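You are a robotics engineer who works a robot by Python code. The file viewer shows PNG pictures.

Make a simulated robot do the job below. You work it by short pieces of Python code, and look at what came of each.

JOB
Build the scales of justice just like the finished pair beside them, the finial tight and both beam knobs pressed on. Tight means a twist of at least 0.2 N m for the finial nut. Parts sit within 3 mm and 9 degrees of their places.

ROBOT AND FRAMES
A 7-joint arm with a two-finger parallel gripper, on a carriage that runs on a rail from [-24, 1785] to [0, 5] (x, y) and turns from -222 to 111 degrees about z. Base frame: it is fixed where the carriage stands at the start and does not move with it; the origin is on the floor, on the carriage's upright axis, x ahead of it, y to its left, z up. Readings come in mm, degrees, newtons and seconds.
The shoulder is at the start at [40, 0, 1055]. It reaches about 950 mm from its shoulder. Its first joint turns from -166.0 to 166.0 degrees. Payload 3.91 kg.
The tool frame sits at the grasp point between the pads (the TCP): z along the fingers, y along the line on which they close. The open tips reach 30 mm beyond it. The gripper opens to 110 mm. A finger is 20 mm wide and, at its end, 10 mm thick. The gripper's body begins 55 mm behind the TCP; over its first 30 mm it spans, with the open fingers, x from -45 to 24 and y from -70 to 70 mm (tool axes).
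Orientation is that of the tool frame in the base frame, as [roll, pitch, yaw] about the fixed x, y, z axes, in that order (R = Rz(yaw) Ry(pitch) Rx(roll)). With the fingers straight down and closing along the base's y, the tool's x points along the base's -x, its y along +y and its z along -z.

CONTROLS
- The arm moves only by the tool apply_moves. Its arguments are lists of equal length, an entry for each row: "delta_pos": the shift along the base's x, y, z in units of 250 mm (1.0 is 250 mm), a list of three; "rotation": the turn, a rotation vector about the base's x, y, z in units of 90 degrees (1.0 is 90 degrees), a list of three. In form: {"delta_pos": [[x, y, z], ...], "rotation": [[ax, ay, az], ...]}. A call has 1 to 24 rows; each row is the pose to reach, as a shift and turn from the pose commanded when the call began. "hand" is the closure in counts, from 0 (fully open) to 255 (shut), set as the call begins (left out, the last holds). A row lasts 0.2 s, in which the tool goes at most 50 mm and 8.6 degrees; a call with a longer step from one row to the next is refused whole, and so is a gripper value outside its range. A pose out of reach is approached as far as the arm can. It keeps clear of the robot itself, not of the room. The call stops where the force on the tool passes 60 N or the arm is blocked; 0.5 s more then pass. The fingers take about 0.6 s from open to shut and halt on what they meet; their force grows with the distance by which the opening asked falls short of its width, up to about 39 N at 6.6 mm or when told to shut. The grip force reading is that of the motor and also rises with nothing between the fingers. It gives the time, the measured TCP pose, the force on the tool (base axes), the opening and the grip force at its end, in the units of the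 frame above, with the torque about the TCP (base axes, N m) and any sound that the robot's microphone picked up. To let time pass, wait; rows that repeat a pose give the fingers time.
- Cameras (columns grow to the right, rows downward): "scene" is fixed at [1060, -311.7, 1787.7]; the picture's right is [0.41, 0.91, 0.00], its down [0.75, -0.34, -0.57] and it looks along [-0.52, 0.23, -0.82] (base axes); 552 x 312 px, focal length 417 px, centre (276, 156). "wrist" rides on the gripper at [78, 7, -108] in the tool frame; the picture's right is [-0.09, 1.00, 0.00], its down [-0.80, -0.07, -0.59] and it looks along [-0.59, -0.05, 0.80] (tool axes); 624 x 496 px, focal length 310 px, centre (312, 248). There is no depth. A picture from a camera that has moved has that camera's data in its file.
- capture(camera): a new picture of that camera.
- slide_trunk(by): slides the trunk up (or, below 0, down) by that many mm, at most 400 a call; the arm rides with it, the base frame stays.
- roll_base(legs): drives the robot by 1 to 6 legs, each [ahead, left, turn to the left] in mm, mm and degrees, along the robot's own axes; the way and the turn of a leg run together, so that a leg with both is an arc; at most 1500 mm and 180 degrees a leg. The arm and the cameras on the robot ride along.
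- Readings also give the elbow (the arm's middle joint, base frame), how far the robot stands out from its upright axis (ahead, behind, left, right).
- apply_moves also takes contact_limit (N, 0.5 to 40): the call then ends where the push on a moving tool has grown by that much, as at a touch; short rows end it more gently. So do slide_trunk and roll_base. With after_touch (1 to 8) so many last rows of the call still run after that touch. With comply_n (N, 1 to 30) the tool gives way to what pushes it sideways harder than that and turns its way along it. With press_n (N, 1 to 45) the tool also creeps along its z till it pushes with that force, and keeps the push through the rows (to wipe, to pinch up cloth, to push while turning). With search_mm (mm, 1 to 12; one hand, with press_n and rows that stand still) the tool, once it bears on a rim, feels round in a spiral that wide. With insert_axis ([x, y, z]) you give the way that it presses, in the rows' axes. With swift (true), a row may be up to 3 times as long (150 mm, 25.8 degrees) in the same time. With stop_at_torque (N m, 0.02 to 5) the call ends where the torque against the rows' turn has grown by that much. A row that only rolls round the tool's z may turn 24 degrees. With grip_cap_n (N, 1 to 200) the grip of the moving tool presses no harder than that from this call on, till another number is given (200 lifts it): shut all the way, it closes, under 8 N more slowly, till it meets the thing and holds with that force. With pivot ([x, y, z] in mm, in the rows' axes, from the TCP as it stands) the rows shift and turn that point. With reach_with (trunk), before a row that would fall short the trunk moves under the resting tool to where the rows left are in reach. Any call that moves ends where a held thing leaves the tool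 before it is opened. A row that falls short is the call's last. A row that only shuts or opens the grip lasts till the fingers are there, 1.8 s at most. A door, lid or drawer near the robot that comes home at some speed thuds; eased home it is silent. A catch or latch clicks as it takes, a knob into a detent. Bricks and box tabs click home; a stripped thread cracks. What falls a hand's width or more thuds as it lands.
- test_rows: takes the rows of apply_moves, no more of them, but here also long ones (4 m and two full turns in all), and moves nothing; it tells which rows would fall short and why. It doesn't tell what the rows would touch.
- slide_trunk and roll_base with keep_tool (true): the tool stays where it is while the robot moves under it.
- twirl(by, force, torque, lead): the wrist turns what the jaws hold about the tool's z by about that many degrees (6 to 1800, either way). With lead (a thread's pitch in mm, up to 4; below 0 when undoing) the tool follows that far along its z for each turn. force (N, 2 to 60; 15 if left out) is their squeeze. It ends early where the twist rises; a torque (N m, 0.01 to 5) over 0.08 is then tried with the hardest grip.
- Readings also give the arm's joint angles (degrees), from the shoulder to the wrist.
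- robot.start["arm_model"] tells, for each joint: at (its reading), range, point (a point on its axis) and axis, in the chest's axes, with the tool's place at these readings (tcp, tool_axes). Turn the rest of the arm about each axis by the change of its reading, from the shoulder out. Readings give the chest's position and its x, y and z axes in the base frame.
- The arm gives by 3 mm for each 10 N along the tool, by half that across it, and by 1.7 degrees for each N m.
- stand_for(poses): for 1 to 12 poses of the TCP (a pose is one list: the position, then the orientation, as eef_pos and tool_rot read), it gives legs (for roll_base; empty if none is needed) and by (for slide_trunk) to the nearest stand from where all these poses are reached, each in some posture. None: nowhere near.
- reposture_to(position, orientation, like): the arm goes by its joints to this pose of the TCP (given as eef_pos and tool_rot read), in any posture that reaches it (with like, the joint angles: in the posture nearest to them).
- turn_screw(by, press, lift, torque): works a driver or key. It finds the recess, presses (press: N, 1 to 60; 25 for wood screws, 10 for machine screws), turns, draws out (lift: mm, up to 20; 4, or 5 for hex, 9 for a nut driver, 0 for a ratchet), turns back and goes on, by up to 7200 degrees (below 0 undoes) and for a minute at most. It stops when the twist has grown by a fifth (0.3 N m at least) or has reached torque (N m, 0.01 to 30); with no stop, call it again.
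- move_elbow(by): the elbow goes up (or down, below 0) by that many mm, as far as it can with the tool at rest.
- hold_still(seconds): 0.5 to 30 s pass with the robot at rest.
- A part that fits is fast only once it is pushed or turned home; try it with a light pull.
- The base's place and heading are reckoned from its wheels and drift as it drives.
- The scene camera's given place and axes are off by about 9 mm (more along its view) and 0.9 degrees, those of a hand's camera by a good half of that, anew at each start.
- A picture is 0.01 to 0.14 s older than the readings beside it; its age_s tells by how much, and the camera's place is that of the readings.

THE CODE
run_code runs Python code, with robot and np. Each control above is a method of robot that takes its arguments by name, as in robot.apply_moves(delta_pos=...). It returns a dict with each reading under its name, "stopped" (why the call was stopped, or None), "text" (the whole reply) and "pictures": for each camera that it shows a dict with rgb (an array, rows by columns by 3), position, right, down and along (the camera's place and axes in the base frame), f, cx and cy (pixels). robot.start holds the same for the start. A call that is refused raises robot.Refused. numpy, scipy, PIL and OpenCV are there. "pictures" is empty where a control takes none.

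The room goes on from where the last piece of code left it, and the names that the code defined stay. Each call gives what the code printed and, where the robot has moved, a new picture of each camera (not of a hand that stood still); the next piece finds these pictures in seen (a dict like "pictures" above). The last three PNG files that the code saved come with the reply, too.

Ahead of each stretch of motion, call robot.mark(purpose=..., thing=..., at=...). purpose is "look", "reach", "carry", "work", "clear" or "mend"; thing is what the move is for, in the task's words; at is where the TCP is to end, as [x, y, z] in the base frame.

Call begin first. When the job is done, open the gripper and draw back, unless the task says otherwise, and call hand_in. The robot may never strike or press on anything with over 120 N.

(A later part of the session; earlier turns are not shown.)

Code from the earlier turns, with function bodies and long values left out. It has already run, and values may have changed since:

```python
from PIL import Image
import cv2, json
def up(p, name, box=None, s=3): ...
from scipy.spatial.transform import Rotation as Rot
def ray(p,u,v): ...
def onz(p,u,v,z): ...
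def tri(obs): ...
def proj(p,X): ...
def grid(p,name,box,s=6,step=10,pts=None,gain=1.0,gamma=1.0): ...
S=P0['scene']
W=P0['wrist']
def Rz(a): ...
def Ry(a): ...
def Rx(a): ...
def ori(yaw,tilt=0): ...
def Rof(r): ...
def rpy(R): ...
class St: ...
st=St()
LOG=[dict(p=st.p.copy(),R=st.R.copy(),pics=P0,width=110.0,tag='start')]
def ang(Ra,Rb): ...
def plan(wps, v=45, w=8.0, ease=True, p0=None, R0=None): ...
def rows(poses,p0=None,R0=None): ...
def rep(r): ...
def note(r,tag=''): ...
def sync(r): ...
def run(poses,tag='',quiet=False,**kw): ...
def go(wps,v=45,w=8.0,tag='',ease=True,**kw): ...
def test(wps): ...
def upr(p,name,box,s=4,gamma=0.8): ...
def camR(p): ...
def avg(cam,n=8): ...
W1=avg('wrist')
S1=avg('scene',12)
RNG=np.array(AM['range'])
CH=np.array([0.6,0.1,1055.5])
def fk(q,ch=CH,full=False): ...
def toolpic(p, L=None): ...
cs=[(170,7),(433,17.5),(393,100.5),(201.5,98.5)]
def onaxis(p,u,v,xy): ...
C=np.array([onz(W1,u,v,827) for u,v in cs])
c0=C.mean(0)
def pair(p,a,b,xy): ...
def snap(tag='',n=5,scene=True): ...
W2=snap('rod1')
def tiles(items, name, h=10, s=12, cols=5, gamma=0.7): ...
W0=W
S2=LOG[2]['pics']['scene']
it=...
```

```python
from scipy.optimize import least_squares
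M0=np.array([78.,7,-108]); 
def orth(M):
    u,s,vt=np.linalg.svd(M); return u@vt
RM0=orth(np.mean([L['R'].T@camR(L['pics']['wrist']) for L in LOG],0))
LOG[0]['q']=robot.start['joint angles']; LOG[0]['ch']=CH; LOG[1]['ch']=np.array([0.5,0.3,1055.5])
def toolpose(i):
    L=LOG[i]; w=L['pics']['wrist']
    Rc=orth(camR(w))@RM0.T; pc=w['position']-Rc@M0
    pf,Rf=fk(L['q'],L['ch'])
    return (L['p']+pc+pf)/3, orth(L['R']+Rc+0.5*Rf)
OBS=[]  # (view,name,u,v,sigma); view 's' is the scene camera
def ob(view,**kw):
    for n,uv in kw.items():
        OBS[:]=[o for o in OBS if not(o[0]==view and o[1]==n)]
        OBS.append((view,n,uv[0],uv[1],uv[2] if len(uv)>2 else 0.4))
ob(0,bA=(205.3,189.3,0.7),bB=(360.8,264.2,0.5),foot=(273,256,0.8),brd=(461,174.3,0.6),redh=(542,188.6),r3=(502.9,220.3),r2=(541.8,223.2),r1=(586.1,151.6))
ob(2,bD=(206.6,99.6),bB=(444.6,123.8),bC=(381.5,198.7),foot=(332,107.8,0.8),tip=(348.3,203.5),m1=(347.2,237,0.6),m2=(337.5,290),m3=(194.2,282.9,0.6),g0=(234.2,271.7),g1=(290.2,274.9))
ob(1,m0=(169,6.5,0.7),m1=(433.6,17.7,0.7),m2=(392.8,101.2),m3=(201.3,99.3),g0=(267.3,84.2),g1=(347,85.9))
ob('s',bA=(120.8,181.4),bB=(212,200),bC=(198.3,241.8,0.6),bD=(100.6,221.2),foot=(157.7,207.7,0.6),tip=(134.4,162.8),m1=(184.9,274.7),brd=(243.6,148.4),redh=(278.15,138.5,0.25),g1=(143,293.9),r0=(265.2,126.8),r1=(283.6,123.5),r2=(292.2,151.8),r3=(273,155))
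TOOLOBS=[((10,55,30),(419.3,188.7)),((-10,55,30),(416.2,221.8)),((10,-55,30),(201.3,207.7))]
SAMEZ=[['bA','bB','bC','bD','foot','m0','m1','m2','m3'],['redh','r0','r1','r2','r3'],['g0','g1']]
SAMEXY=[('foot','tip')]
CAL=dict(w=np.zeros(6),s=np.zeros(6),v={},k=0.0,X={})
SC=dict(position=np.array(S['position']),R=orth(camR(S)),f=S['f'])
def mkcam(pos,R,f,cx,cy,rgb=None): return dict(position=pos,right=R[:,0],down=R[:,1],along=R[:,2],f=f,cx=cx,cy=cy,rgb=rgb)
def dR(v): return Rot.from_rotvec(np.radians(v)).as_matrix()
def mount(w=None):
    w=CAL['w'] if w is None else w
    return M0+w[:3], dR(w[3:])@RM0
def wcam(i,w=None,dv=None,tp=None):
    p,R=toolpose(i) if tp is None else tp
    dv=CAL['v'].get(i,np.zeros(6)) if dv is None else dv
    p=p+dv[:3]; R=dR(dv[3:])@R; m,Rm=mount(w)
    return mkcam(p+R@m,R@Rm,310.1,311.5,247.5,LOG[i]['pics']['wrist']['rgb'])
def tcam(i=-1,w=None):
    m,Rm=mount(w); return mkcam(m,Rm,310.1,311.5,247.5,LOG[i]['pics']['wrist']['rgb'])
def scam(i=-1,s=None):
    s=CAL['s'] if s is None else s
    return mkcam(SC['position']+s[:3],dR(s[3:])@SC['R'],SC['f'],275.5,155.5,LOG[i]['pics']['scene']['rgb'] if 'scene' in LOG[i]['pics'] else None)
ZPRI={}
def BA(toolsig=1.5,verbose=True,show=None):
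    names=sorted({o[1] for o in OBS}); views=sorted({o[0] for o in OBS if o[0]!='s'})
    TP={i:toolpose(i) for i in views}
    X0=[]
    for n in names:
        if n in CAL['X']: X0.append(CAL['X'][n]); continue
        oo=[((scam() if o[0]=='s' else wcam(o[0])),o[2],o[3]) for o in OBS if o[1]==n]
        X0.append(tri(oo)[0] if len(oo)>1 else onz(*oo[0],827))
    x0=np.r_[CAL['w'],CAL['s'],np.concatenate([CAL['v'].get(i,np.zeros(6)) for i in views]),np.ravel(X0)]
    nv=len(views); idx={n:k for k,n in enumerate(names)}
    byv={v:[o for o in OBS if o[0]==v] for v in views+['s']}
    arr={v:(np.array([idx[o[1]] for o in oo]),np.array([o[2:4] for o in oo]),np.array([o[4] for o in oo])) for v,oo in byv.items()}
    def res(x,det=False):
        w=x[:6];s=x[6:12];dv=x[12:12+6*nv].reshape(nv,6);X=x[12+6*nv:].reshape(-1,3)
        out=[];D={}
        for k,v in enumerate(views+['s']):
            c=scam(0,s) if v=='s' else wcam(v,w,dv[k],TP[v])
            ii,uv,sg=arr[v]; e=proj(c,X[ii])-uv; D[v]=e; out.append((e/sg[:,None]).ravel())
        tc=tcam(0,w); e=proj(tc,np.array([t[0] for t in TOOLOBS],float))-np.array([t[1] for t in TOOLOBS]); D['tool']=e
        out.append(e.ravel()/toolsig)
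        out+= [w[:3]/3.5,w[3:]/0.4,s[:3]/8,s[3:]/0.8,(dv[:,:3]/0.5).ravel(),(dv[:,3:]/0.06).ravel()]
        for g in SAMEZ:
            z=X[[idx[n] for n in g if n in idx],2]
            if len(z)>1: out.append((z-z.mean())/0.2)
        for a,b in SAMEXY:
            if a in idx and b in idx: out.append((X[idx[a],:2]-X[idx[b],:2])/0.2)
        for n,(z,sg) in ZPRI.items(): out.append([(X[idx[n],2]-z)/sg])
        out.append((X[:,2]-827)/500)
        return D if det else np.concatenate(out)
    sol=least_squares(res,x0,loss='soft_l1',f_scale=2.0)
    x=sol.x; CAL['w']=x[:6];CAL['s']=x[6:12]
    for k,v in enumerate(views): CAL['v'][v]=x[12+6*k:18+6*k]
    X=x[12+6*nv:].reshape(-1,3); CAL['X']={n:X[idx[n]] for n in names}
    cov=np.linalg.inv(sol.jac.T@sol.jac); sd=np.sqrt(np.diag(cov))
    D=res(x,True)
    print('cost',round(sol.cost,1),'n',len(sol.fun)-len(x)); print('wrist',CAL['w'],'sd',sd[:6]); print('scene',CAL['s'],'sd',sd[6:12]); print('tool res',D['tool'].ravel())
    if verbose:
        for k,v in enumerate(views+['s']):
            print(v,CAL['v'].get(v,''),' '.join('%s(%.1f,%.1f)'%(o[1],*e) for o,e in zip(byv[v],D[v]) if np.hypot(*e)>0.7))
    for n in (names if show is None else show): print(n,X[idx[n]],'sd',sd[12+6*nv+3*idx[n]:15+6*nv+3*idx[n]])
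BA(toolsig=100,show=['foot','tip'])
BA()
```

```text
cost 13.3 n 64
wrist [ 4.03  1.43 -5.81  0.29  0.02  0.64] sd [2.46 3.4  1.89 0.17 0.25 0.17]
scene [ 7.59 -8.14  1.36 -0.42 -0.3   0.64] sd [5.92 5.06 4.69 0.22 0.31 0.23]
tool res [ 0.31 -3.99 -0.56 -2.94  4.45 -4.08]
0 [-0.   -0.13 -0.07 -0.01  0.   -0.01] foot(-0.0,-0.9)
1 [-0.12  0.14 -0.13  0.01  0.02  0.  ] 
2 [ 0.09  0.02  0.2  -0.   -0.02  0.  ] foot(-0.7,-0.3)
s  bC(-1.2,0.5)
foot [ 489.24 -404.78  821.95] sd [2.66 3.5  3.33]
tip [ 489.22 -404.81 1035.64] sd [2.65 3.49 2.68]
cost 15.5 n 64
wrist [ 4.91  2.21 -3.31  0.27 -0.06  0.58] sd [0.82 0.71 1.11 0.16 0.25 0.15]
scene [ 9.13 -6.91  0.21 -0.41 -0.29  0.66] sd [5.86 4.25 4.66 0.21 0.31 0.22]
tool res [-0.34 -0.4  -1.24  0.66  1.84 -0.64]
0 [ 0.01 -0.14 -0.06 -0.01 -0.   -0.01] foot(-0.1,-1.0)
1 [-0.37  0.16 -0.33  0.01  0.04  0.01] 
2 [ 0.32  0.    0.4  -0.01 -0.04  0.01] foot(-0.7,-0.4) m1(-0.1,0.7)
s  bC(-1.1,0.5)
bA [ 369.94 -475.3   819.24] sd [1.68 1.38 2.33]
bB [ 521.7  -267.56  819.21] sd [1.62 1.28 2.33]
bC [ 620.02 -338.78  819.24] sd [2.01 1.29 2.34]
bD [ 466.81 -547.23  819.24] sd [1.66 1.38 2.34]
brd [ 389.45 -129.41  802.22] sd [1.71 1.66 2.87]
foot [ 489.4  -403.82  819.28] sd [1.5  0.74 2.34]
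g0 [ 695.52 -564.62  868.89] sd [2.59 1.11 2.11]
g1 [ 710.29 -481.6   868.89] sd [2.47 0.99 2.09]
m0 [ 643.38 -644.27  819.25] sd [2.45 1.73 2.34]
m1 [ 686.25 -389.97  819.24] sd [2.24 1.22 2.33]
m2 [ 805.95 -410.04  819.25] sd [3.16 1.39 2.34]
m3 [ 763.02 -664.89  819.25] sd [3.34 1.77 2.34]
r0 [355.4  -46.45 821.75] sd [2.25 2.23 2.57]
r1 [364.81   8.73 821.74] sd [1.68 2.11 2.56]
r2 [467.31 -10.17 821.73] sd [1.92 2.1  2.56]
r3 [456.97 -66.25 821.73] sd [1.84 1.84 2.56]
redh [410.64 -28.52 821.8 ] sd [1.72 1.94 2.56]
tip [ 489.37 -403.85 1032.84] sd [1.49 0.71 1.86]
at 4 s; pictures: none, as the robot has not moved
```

```python
def top(A,th): return ori(A+180,-th)
def hv(A): return np.array([np.cos(np.radians(A)),np.sin(np.radians(A)),0])
def cnt(w): return int(round(np.clip(255*(1-w/110.),0,255)))
EZ=np.array([0,0,1.])
def ik(p,R,q0,ch=CH,qn=None,it=60):
    q=np.array(q0,float); 
    def res(q):
        pp,RR=fk(q,ch)
        return np.r_[pp-p,Rot.from_matrix(RR@R.T).as_rotvec(degrees=True)*3,(q-q0)*0.01,q[2]*0.01]
    s=least_squares(res,np.clip(q,RNG[:,0]+1e-3,RNG[:,1]-1e-3),bounds=(RNG[:,0],RNG[:,1]),max_nfev=it)
    return s.x,np.linalg.norm(s.fun[:6])
def sim(wps,q0=None,ch=CH,p0=None,R0=None):
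    q=np.array(st.last['joint angles'] if q0 is None else q0,float)
    p0=st.p if p0 is None else p0; R0=st.R if R0 is None else R0
    for wp in wps:
        for p,R in plan([wp],v=120,w=25,ease=False,p0=p0,R0=R0): q,e=ik(p,R,q,ch)
        p0,R0=np.array(wp[0],float),wp[1]
        pts=fk(q,ch,True)[2]
        print(np.round(p0),'q',np.round(q),'err %.1f'%e,'elbow',np.round(pts[3]),'wrist',np.round(pts[5]))
    return q
TH=55
ROD=np.array([489.4,-403.8,1033]); AB=53.75
red=np.array([410.8,-28.5,0]); Ar=169.3
g=red-18*hv(Ar)+EZ*(807+25.4)
pl=ROD*[1,1,0]-18*hv(AB)
wps=[((470,-250,1100),top(175,25)),(g+EZ*70-25*hv(Ar),top(Ar,TH)),(g,top(Ar,TH)),(g+EZ*100,top(Ar,TH)),((430,-280,1090),top(100,TH)),(pl+EZ*1085,top(AB,TH)),(pl+EZ*960,top(AB,TH)),(pl+EZ*846,top(AB,TH))]
sim(wps); test(wps)
```

```text
[ 470. -250. 1100.] q [ 25.  30.  -2.  79.  -8.  95. -21.] err 0.0 elbow [ 242.  -96. 1365.] wrist [ 556. -258. 1286.]
[453. -36. 902.] q [ 8. 51.  2. 89.  3. 96.  3.] err 0.0 elbow [ 355.  -42. 1268.] wrist [ 618.  -68. 1020.]
[428. -32. 832.] q [ 7. 56.  1. 93.  3. 86.  3.] err 0.0 elbow [ 374.  -42. 1237.] wrist [594. -63. 950.]
[428. -32. 932.] q [ 7. 45.  1. 95.  3. 95.  3.] err 0.0 elbow [ 332.  -36. 1299.] wrist [ 594.  -63. 1050.]
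[ 430. -280. 1090.] q [ 43.  39.  -7.  76.  31. 113.  30.] err 0.0 elbow [ 236. -186. 1326.] wrist [ 459. -445. 1208.]
[ 479. -418. 1085.] q [56. 46. -5. 65. 53. 97. 59.] err 0.0 elbow [ 206. -249. 1293.] wrist [ 380. -554. 1203.]
[ 479. -418.  960.] q [57. 54. -2. 70. 51. 87. 50.] err 0.0 elbow [ 217. -279. 1248.] wrist [ 380. -554. 1078.]
[ 479. -418.  846.] q [58. 65. -1. 68. 51. 81. 43.] err 0.0 elbow [ 231. -306. 1182.] wrist [ 380. -554.  964.]
every row is in reach
at 4 s; pictures: scene, wrist
```

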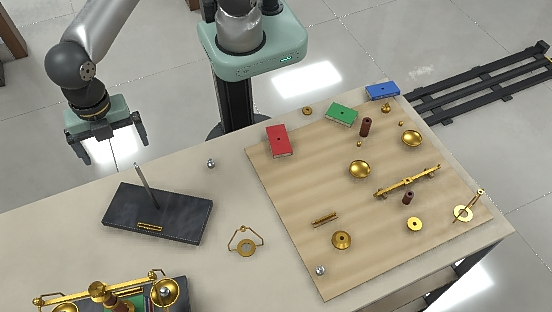

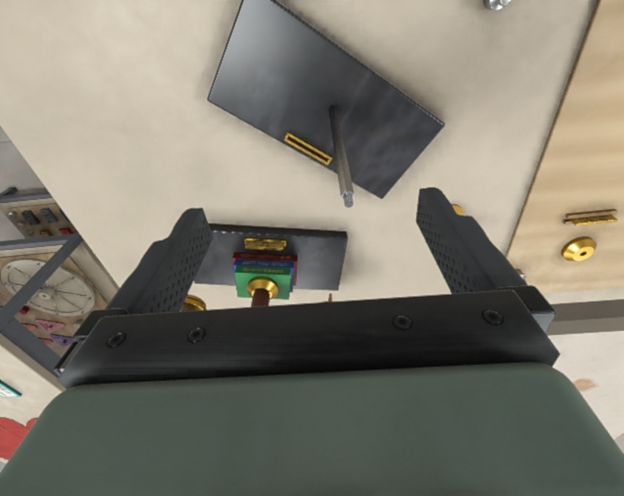

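```python
robot.mark(purpose='reach',thing='red book',at=g.round().tolist())
r=go([((470,-290,1098),top(177,18)),(g+EZ*75-25*hv(Ar),top(Ar,TH))],hand=cnt(82),tag='red pre')
W3=snap('red pre')
grid(W3,'w.png',(150,80,480,320),s=4,step=20,gamma=0.8,pts=proj(wcam(3),[CAL['X'][n] for n in ('r0','r1','r2','r3','redh','brd')]))
grid(LOG[3]['pics']['scene'],'s.png',(220,60,400,220),s=7,gamma=0.7)
```

```text
t 6.9 pos [452.8, -37.6, 907.6] rot [180.0, -55.1, 168.8] F [-0.7, 0.4, 0.5] T [-0.02, 0.06, -0.05] w 82.1 ff 0.1 stopped None
   q [6.2, 50.1, -0.9, 88.5, 3.8, 96.5, 2.3] elbow [353.8, -32.4, 1269.1] trunk [-500.0, 90.0] {"joints allow a turn about the tool's z of": [210.0, -220.0]}
   cmd [453.05 -36.48 907.4 ] err [-0.25 -1.12  0.2 ] rot err 0.51 log 2
snap 3 red pre cam in tool [  76.99    7.86 -108.99] fk [453.34 -37.23 908.16]
at 7 s; pictures: scene, wrist, w.png, s.png
```

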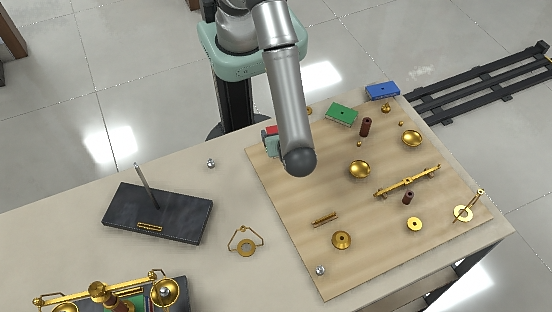

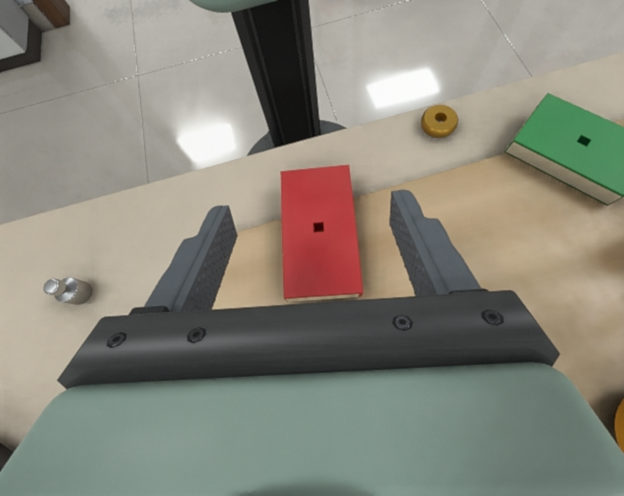

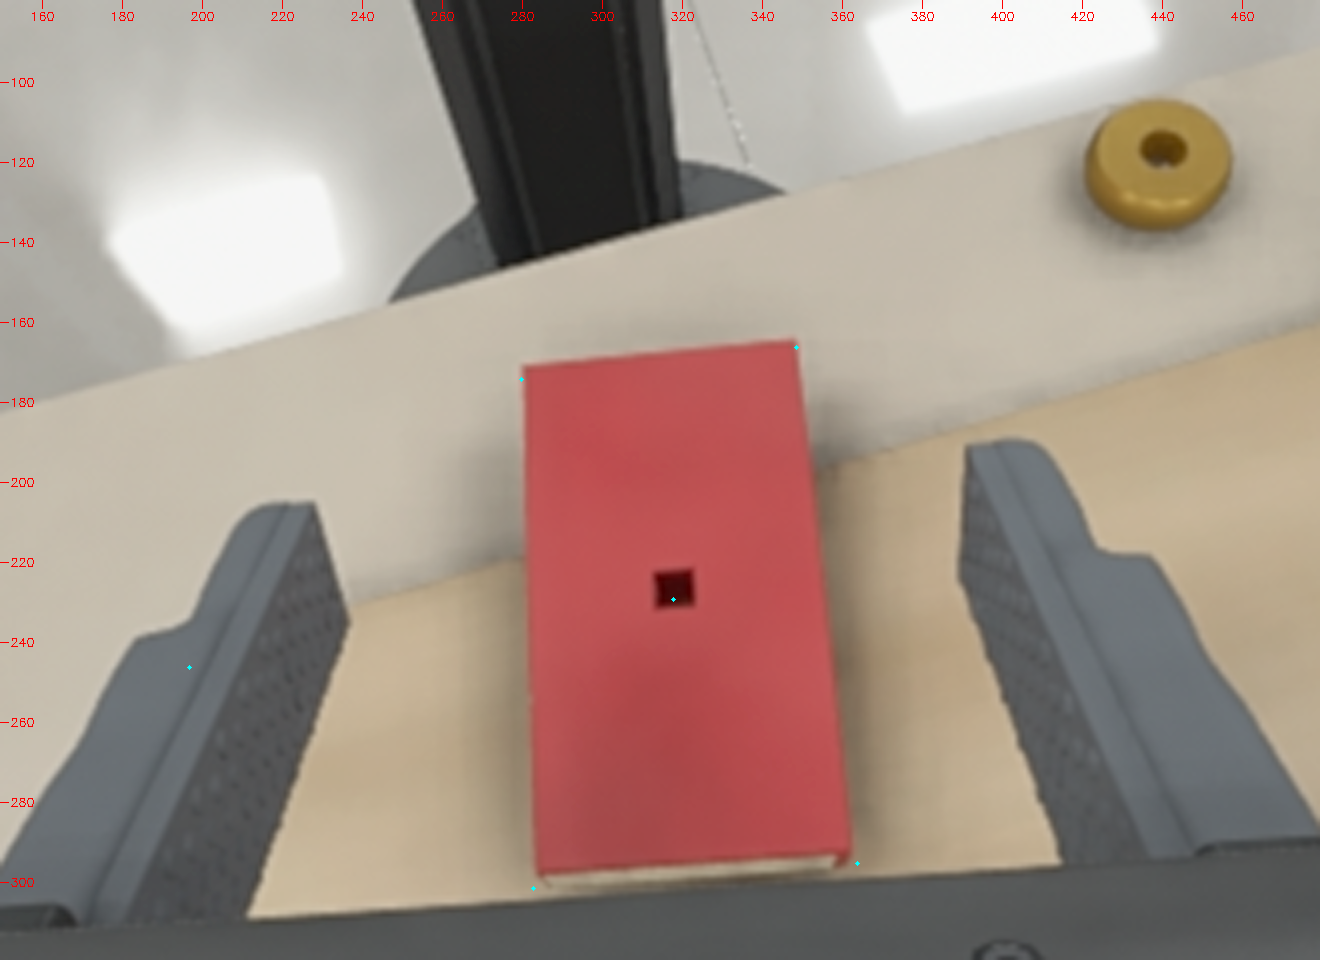

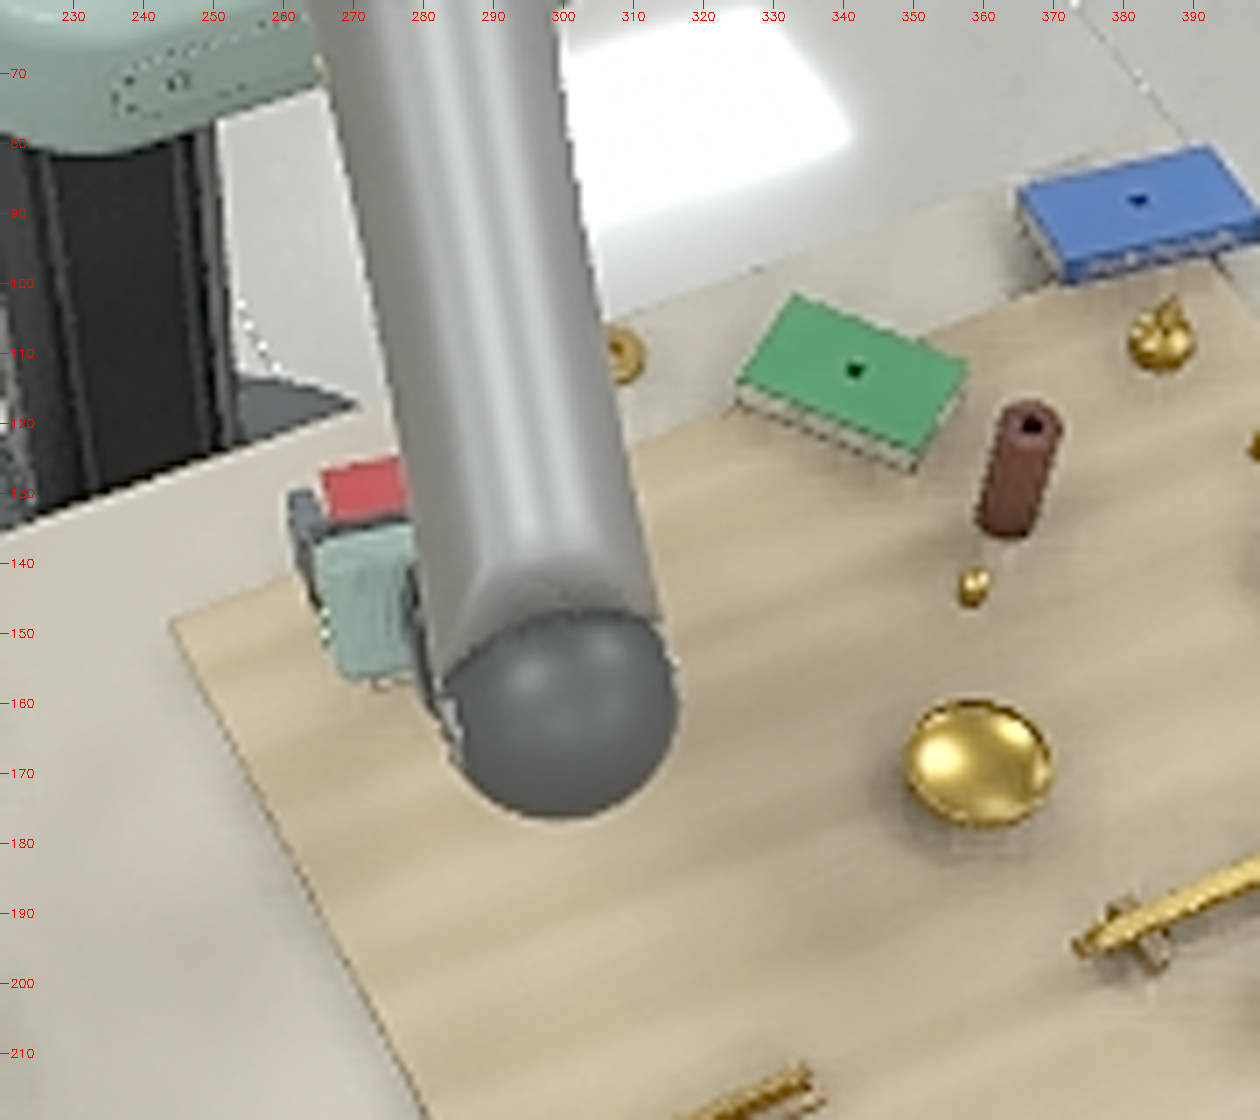

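```python
def refine(p,u,v,win=4):
    g=cv2.cvtColor(p['rgb'],cv2.COLOR_RGB2GRAY).astype(np.float32)
    c=np.array([[[u,v]]],np.float32); cv2.cornerSubPix(g,c,(win,win),(-1,-1),(3,40,0.01)); return c[0,0]
it=[(W3,280.2,171.2,'r0'),(W3,348.5,164,'r1'),(W3,362.2,291.3,'r2'),(W3,283.3,298.3,'r3'),(W3,318,226.6,'redh'),
(W3,440.3,116.6,'collar'),(W3,584,140.5,'greenh'),(W3,548.5,93.5,'gA'),(W3,514.5,140.5,'gB'),(W3,506,151.5,'gBlow'),(W3,608,205,'gClow'),(W3,623,196,'gC'),
(W3,391,191,'fR+'),(W3,389,223.5,'fR-'),(W3,228.3,205,'fL+'),(W3,237,235,'fL-'),(W3,50,286.5,'wA'),(W3,361.5,296,'r2low'),(W0,498.5,214.5,'r3low'),(W0,386,198.5,'wA')]
tiles(it,'a.png')
it=[(S2,341.7,112.4,'greenh'),(S2,333,101.7,'gA'),(S2,324.7,113.7,'gB'),(S2,349.8,124.2,'gC'),(S2,357.7,111.3,'gD'),(S2,306.8,109.2,'collar'),(S2,382.2,88.2,'blueh'),(S2,364.7,86,'uA'),(S2,392.5,80.2,'uB'),(S2,399.7,90.8,'uC'),(S2,371.7,97,'uD'),(S2,210,160.5,'wA')]
tiles(it,'b.png',h=8,s=15,cols=4)
```

```text
at 7 s; pictures: a.png, b.png
```

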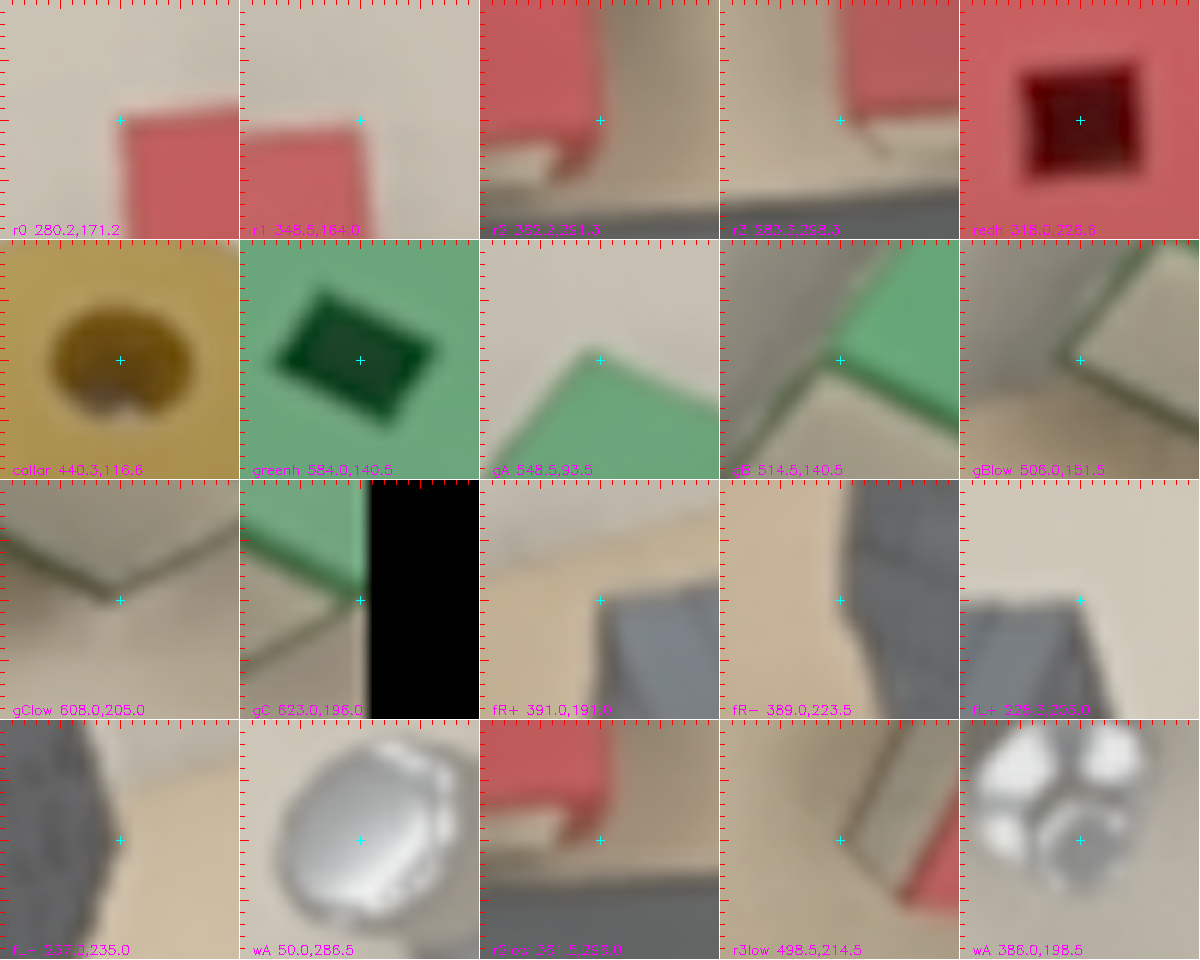

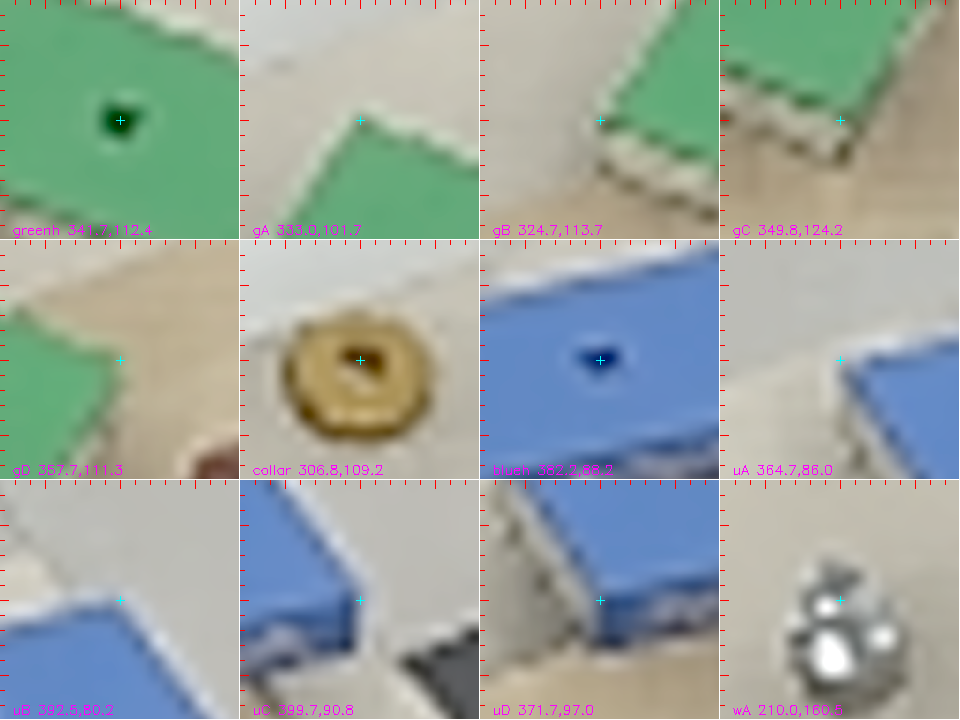

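```python
ob(3,r0=(279.9,171.0),r1=(348.8,164.2),r2=(362.7,291.8,0.6),r3=(283.6,298.4),redh=(318.05,226.8,0.25),collar=(440.4,116.8),greenh=(583.5,140.4,0.3),gA=(547.7,92.3),gB=(511.8,139.8,0.7),gBlow=(503.8,151.3,0.6),wA=(49.8,286,0.8),r3low=(287.5,301.6,0.6))
ob(0,wA=(386.3,199,0.8),r3low=(498.9,214.7,0.5))
ob('s',greenh=(341.65,112.45,0.25),gA=(333,101.3),gB=(324.6,113.8),collar=(306.9,109.5),wA=(209.8,159.8,0.6),gBlow=(324.6,116.8,0.6),r3low=(273.1,158,0.6))
SAMEZ+=[['greenh','gA','gB'],['gBlow','r3low']]; SAMEXY+=[('gB','gBlow'),('r3','r3low')]
TOOLOBS+=[((10,41.05,30),(390.7,190.8)),((-10,41.05,30),(388.8,223.8)),((10,-41.05,30),(228.3,204.9)),((-10,-41.05,30),(237.1,235.4))]
BA(toolsig=100,show=['foot','tip','redh','r3low'])
BA()
```

```text
cost 17.0 n 109
wrist [ 4.08  1.77 -5.89  0.35  0.06  0.61] sd [1.58 3.23 1.07 0.13 0.18 0.14]
scene [ 8.7  -7.81  2.55 -0.46 -0.31  0.58] sd [4.96 4.78 4.02 0.18 0.29 0.2 ]
tool res [-0.14 -3.63 -0.98 -2.62  4.18 -3.95  0.31 -3.27  0.27 -2.51  3.26 -3.43  3.45 -2.13]
0 [-0.09  0.02 -0.13 -0.01  0.01 -0.01] foot(-0.0,-1.0) r3(0.7,0.0)
1 [-0.08  0.1  -0.1   0.01  0.01  0.  ] 
2 [ 0.11  0.02  0.22  0.   -0.02 -0.  ] 
3 [ 0.03 -0.11  0.01 -0.   -0.    0.01] 
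s  bC(-1.2,0.4)
foot [ 489.22 -404.6   821.23] sd [1.61 3.28 1.63]
tip [ 489.2  -404.62 1035.46] sd [1.61 3.27 1.62]
redh [410.84 -29.28 823.3 ] sd [1.32 3.33 1.32]
r3low [457.01 -66.25 808.36] sd [1.29 3.31 1.55]
cost 22.0 n 109
wrist [ 4.72  2.28 -3.95  0.27  0.03  0.51] sd [0.65 0.47 0.66 0.11 0.17 0.13]
scene [ 9.45 -7.48  0.85 -0.35 -0.24  0.67] sd [4.97 3.88 3.84 0.17 0.28 0.18]
tool res [-0.99 -0.66 -1.87  0.35  1.79 -1.19 -0.71 -0.33 -0.77  0.43  1.08 -0.65  1.42  0.69]
0 [-0.2  -0.04  0.02 -0.    0.01 -0.01] foot(-0.4,-0.9)
1 [-0.32  0.32 -0.27  0.02  0.03  0.01] 
2 [ 0.18  0.01  0.43 -0.01 -0.03 -0.  ] foot(-0.7,-0.3) m1(-0.2,0.7)
3 [ 0.31 -0.26 -0.16 -0.01 -0.01  0.02] 
s  bC(-1.1,0.5)
bA [ 369.33 -474.94  819.61] sd [1.31 1.16 1.5 ]
bB [ 520.9  -267.21  819.57] sd [0.94 0.8  1.49]
bC [ 619.23 -338.47  819.6 ] sd [1.3  0.94 1.5 ]
bD [ 466.3  -547.09  819.61] sd [1.17 1.05 1.5 ]
brd [ 388.39 -128.97  802.82] sd [1.02 1.01 1.8 ]
collar [333.06 101.58 809.43] sd [5.9  4.81 8.09]
foot [ 488.86 -403.63  819.64] sd [1.02 0.58 1.5 ]
g0 [ 695.09 -564.25  869.11] sd [1.91 0.9  1.51]
g1 [ 709.68 -481.23  869.11] sd [1.71 0.75 1.49]
gA [345.67 184.18 821.96] sd [1.4  1.55 1.47]
gB [380.05 137.91 821.95] sd [1.14 1.23 1.45]
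gBlow [380.1  137.97 807.6 ] sd [1.14 1.23 1.37]
greenh [396.14 187.13 821.98] sd [1.14 1.53 1.46]
m0 [ 642.92 -644.03  819.6 ] sd [1.79 1.35 1.5 ]
m1 [ 685.43 -389.65  819.59] sd [1.45 0.88 1.5 ]
m2 [ 804.82 -409.63  819.61] sd [2.13 1.   1.5 ]
m3 [ 762.4  -664.4   819.61] sd [2.45 1.38 1.5 ]
r0 [353.41 -45.85 822.32] sd [0.95 0.73 1.15]
r1 [363.67   9.23 822.3 ] sd [0.85 0.75 1.13]
r2 [465.57 -10.09 822.33] sd [0.74 0.77 1.15]
r3 [455.7  -65.14 822.28] sd [0.67 0.66 1.14]
r3low [455.69 -65.04 807.56] sd [0.69 0.67 1.35]
redh [409.49 -28.08 822.37] sd [0.73 0.67 1.14]
tip [ 488.83 -403.67 1033.71] sd [1.01 0.56 1.4 ]
wA [ 402.74 -233.31  827.58] sd [0.89 0.95 1.34]
at 7 s; pictures: none, as the robot has not moved
```

```python
def est(i=-1):
    i=i%len(LOG); p,R=toolpose(i); dv=CAL['v'].get(i,np.zeros(6)); return p+dv[:3],dR(dv[3:])@R
def rebase(i=-1):
    p,R=est(i); print('rebase by',p-st.p,Rot.from_matrix(R@st.R.T).as_rotvec(degrees=True)); st.p,st.R=p,R
def now():
    r=st.last; pf,Rf=fk(r['joint angles'],np.array(r['chest position'])); return (np.array(r['eef_pos'])+pf)/2
rebase()
red=CAL['X']['redh']*[1,1,0]; g=red-18*hv(Ar)+EZ*(807.5+25.4); Rg=top(Ar,TH)
r=go([(g+EZ*25,Rg),(g+EZ*5,Rg)],v=30)
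ps=[(g+EZ*z,Rg) for z in (3.5,2,1,0,-1,-2,-3,-4)]
ps.append((ps[-1][0]+EZ*1.5,Rg))
r=run(ps,contact_limit=3,after_touch=1)
print(r['text']); print(now())
```

```text
rebase by [ 0.77 -1.22  0.13] [-0.05  0.09 -0.32]
t 8.0 pos [427.0, -32.1, 835.8] rot [180.0, -55.1, 169.5] F [0.9, -0.5, 0.3] T [0.0, 0.02, 0.02] w 82.1 ff 0.0 stopped None
   q [5.9, 55.5, -0.7, 92.7, 3.7, 86.9, 1.7] elbow [373.8, -33.8, 1240.6] trunk [-500.0, 90.0] {"joints allow a turn about the tool's z of": [220.0, -230.0]}
   cmd [427.17 -31.43 837.9 ] err [-0.17 -0.67 -2.1 ] rot err 0.22 log 3
t 9.9 pos [426.7, -30.6, 834.2] rot [179.9, -55.0, 169.5] F [0.3, -0.2, 0.0] T [0.01, -0.02, -0.03] w 82.1 ff 0.1 stopped None
   q [5.9, 55.6, -0.7, 92.8, 3.8, 86.6, 1.7] elbow [377.7, -35.3, 1240.6] trunk [-500.0, 90.0] {"joints allow a turn about the tool's z of": [220.0, -230.0], 'a touch in row 5; it went on from row 9': ''}
   cmd [427.17 -31.43 830.4 ] err [-0.47  0.83  3.8 ] rot err 0.13 log 3
t: 9.9
eef_pos: [426.7, -30.6, 834.2]
tool_rot: [179.9, -55.0, 169.5]
contact_force: [0.3, -0.2, 0.0]
wrist_torque: [0.01, -0.02, -0.03]
width: 82.1
finger_force: 0.1
joint angles: [5.9, 55.6, -0.7, 92.8, 3.8, 86.6, 1.7]
elbow: [377.7, -35.3, 1240.6]
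joints allow a turn about the tool's z of: [220.0, -230.0]
a touch in row 5; it went on from row 9
trunk travel left (down, up): [-500.0, 90.0]
robot x, y, heading: [1.9, -1.1, -0.0]
stands out: [652.0, 209.0, 1996.0, 209.0]
chest position: [0.5, 0.2, 1055.5]
chest axes: [[1.0, 0.0, 0.0001], [0.0, 1.0, 0.0], [-0.0001, 0.0, 1.0]]
[427.17 -30.88 834.49]
at 10 s; pictures: scene, wrist
```

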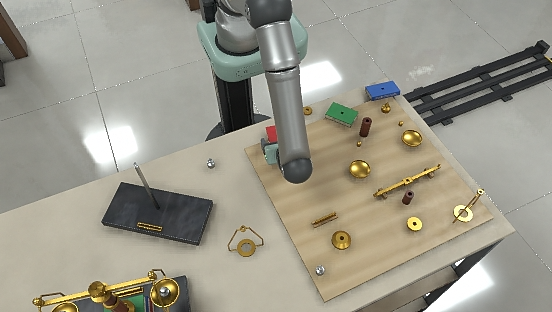

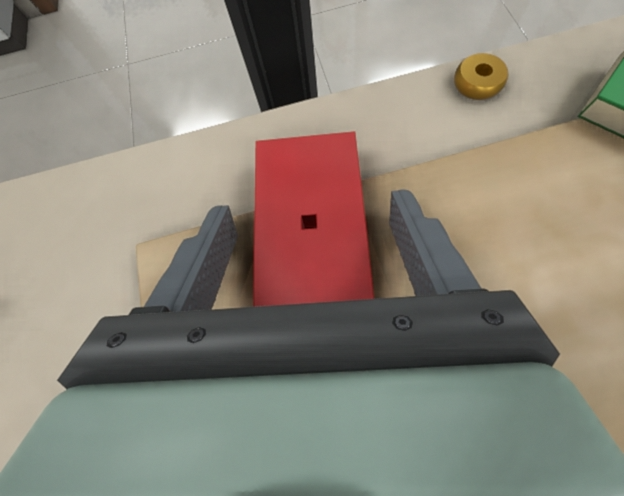

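```python
def sync(r):
    st.p=now(); st.R=orth(Rof(r)+fk(r['joint angles'])[1])
def run(poses,tag='',quiet=False,**kw):
    r=None
    for i in range(0,len(poses),24):
        ch=poses[i:i+24]
        dp,ro=rows(ch)
        r=robot.apply_moves(delta_pos=dp,rotation=ro,**kw)
        st.last=r
        if r['stopped'] or 'press_n' in kw or 'comply_n' in kw or 'a touch' in r['text']:
            sync(r)
            if r['stopped']: break
        else:
            st.p,st.R=ch[-1][0].copy(),ch[-1][1].copy()
    if not quiet: rep(r); print('   cmd',st.p,'err',now()-st.p,'rot err %.2f'%ang(st.R,Rof(r)))
    return r
def grip(h=255,n=1,**kw): return run([(st.p.copy(),st.R.copy())]*n,hand=h,**kw)
sync(st.last)
W4=snap('red open')
r=grip(255,grip_cap_n=200)
W5=snap('red held')
def blob(p,u,v,h=12,thr=0.5,ch=None):
    u0,v0=int(round(u)),int(round(v)); im=p['rgb'][v0-h:v0+h+1,u0-h:u0+h+1].astype(float)
    g=im.max(2) if ch is None else im[...,ch]
    bg=np.median(np.r_[g[0],g[-1],g[:,0],g[:,-1]]); lo=np.percentile(g,3)
    w=np.clip(((bg-g)/(bg-lo)-0.2)/0.45,0,1); yy,xx=np.mgrid[-h:h+1,-h:h+1]
    return np.array([u0+(w*xx).sum()/w.sum(),v0+(w*yy).sum()/w.sum()]),np.sqrt(w.sum())
print(blob(W3,318,227),blob(W4,309,221),blob(W5,309,221))
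grid(W5,'w.png',(200,110,420,310),s=6,step=10,gamma=0.8)
tiles([(W4,255.7,141,'r0'),(W4,355.3,131.3,'r1'),(W4,484,69.7,'collar'),(W4,136.5,245,'brd'),(W4,579,116.5,'gBlow'),(W4,599,96,'gB')],'a.png',cols=3)
```

```text
snap 4 red open cam in tool [  78.63    6.36 -108.41] fk [427.64 -31.17 834.78]
t 10.9 pos [426.8, -31.0, 834.8] rot [-180.0, -55.0, 169.4] F [-0.7, 0.4, 0.5] T [0.0, 0.05, 0.02] w 55.3 ff 38.8 stopped None
   q [5.8, 55.5, -0.7, 92.9, 3.8, 86.7, 1.8] elbow [377.7, -35.3, 1240.6] trunk [-500.0, 90.0] {'mean force': [0.14, 0.32, 0.14], "joints allow a turn about the tool's z of": [220.0, -230.0]}
   cmd [427.17 -30.88 834.49] err [-0.13  0.12  0.74] rot err 0.07
snap 5 red held cam in tool [  77.83    7.15 -109.74] fk [427.27 -30.53 835.66]
(array([318.14, 226.8 ]), np.float64(9.552379925859432)) (array([308.63, 221.44]), np.float64(14.55480312154067)) (array([309.82, 222.22]), np.float64(14.564621695334388))
at 11 s; pictures: scene, wrist, w.png, a.png
```

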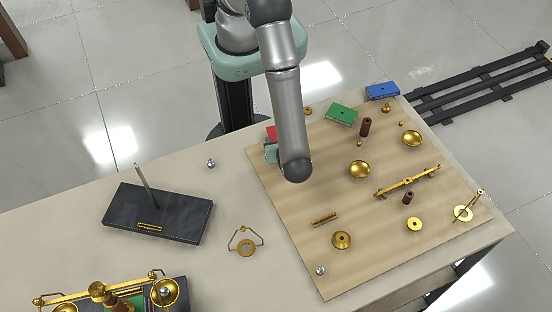

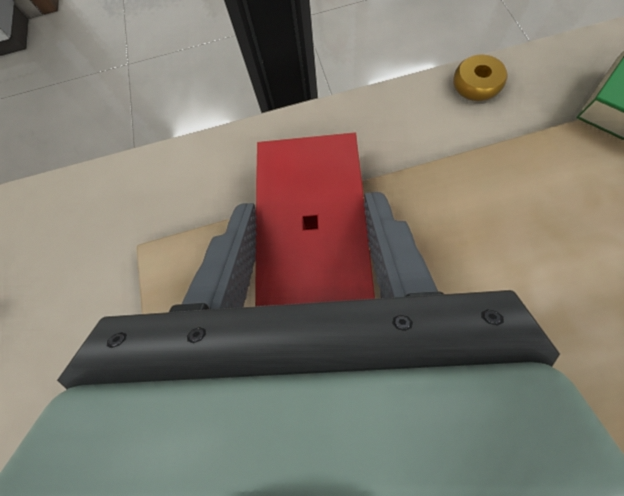

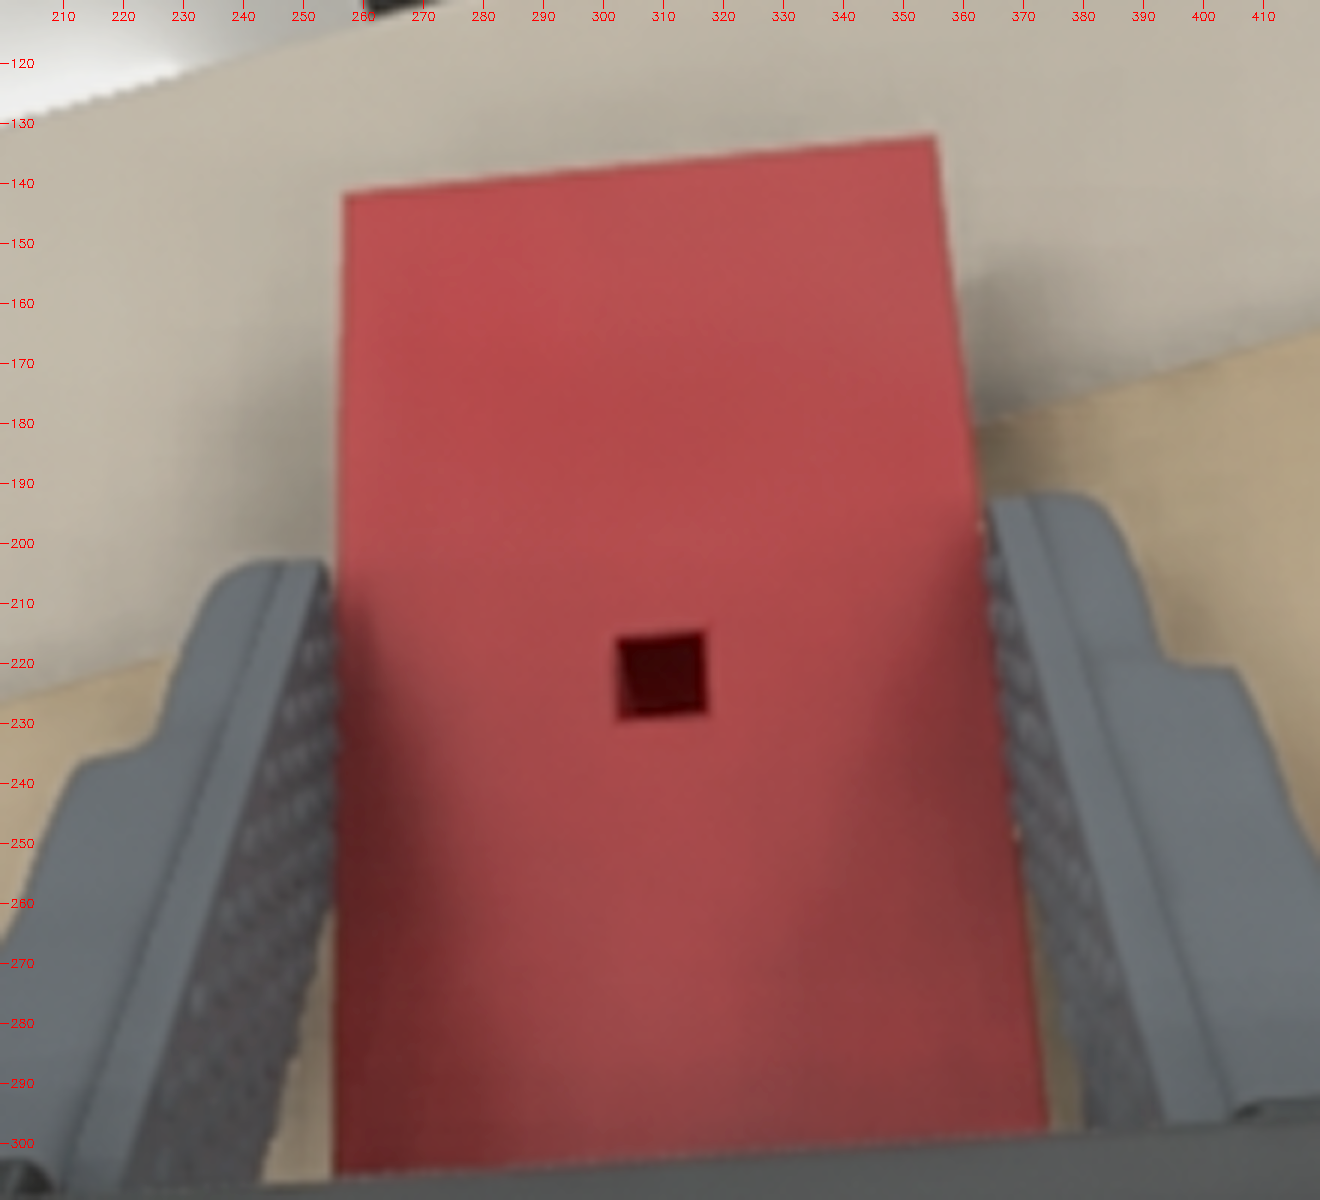

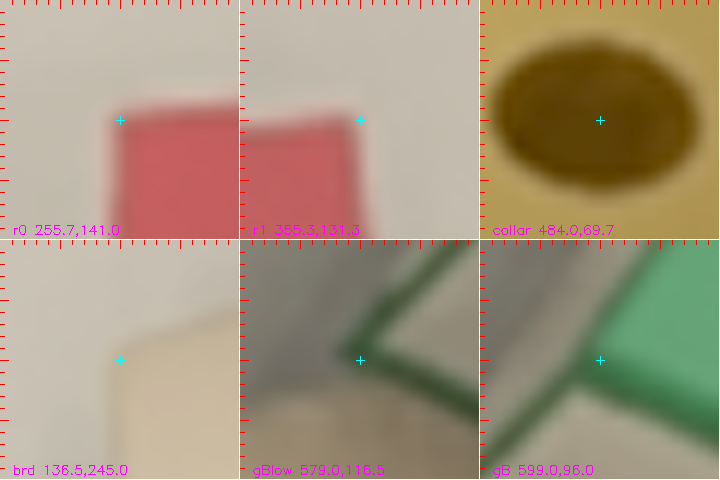

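```python
ob(4,r0=(255.1,140.1),r1=(354.7,130.6),redh=(308.63,221.44,0.25),collar=(483.6,69.4),brd=(135.9,244.1,0.6),gBlow=(577.2,116.2,0.7),gB=(597.3,95.6,0.7))
ZPRI['r3low']=(807.6,0.5)
BA(show=['tip','foot','redh','r0','r1','r2','r3','r3low','collar','brd','greenh'])
p5,R5=est(5); p4,R4=est(4)
zt=CAL['X']['redh'][2]
hw=onz(wcam(5),309.82,222.22,zt); HT=R5.T@(hw-p5)
print('hole in tool',HT,'world off',hw-p5,'via 4',R4.T@(CAL['X']['redh']-p4))
def tcp_for(X,R,Ht): return np.array(X,float)-R@Ht
Rp=top(AB,TH); ROD=CAL['X']['tip'].copy()
pre=tcp_for(ROD+EZ*(15+14),Rp,HT)-25*hv(AB)+50*hv(AB+90)
print(pre)
robot.mark(purpose='carry',thing='red book',at=tcp_for([ROD[0],ROD[1],834.6],Rp,HT).round().tolist())
r=go([(st.p+EZ*45,Rg),((425,-120,1020),top(145,TH)),((422,-290,1080),top(85,TH)),(pre,Rp)],tag='red carry')
W6=snap('red at rod')
print(blob(W6,309,222))
grid(W6,'w.png',(200,80,520,320),s=4,step=20,gamma=0.8,pts=proj(wcam(6),[CAL['X'][n] for n in ('tip','foot','bA','bB','bC','bD')]))
grid(LOG[6]['pics']['scene'],'s.png',(40,70,220,250),s=7,gamma=0.7)
```

```text
cost 24.3 n 124
wrist [ 4.58  2.29 -4.01  0.27  0.07  0.51] sd [0.59 0.45 0.58 0.09 0.15 0.12]
scene [ 9.24 -7.58  0.35 -0.35 -0.21  0.67] sd [4.86 3.82 3.74 0.17 0.28 0.17]
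tool res [-0.99 -0.76 -1.86  0.27  1.75 -1.27 -0.73 -0.43 -0.77  0.36  1.05 -0.73  1.39  0.63]
0 [-0.2  -0.04  0.1   0.    0.01 -0.01] foot(-0.4,-0.8) r3(0.7,0.0)
1 [-0.34  0.37 -0.29  0.03  0.03  0.01] 
2 [ 0.14  0.01  0.44 -0.01 -0.03 -0.  ] foot(-0.7,-0.3) m1(-0.2,0.8)
3 [ 0.06 -0.48  0.1  -0.01  0.    0.02] gB(0.9,0.0)
4 [ 0.3   0.14 -0.44 -0.   -0.01  0.01] 
s  bC(-1.2,0.5) foot(0.3,0.7)
tip [ 488.64 -403.68 1034.01] sd [0.95 0.55 1.34]
foot [ 488.66 -403.64  819.91] sd [0.95 0.57 1.28]
redh [409.32 -28.32 822.78] sd [0.56 0.51 0.78]
r0 [353.02 -46.04 822.75] sd [0.74 0.55 0.79]
r1 [363.36   8.88 822.73] sd [0.68 0.58 0.77]
r2 [465.3  -10.36 822.74] sd [0.63 0.64 0.79]
r3 [455.43 -65.33 822.69] sd [0.56 0.55 0.79]
r3low [455.42 -65.24 807.68] sd [0.57 0.57 0.46]
collar [331.87 102.08 808.51] sd [1.74 1.58 2.02]
brd [ 387.8  -129.24  803.64] sd [0.68 0.69 0.97]
greenh [396.06 186.49 822.65] sd [0.82 1.06 0.71]
hole in tool [ 0.05 -0.2  22.12] world off [-17.89   3.11 -12.63] via 4 [ 1.04 -0.7  21.39]
[ 422.97 -409.03 1075.66]
t 15.0 pos [422.9, -408.5, 1075.9] rot [179.9, -55.0, 54.0] F [-0.1, 0.6, 0.0] T [-0.01, -0.01, 0.03] w 55.3 ff 39.2 stopped None
   q [47.6, 42.4, -24.4, 76.4, 59.4, 102.3, 47.1] elbow [219.4, -218.5, 1314.6] trunk [-500.0, 90.0] {"joints allow a turn about the tool's z of": [130.0, -230.0]}
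   cmd [ 422.97 -409.03 1075.66] err [0.38 1.06 0.15] rot err 0.18
snap 6 red at rod cam in tool [  78.44    7.08 -108.86] fk [ 423.8  -407.43 1075.7 ]
(array([309.58, 221.52]), np.float64(13.679816903107136))
at 15 s; pictures: scene, wrist, w.png, s.png
```

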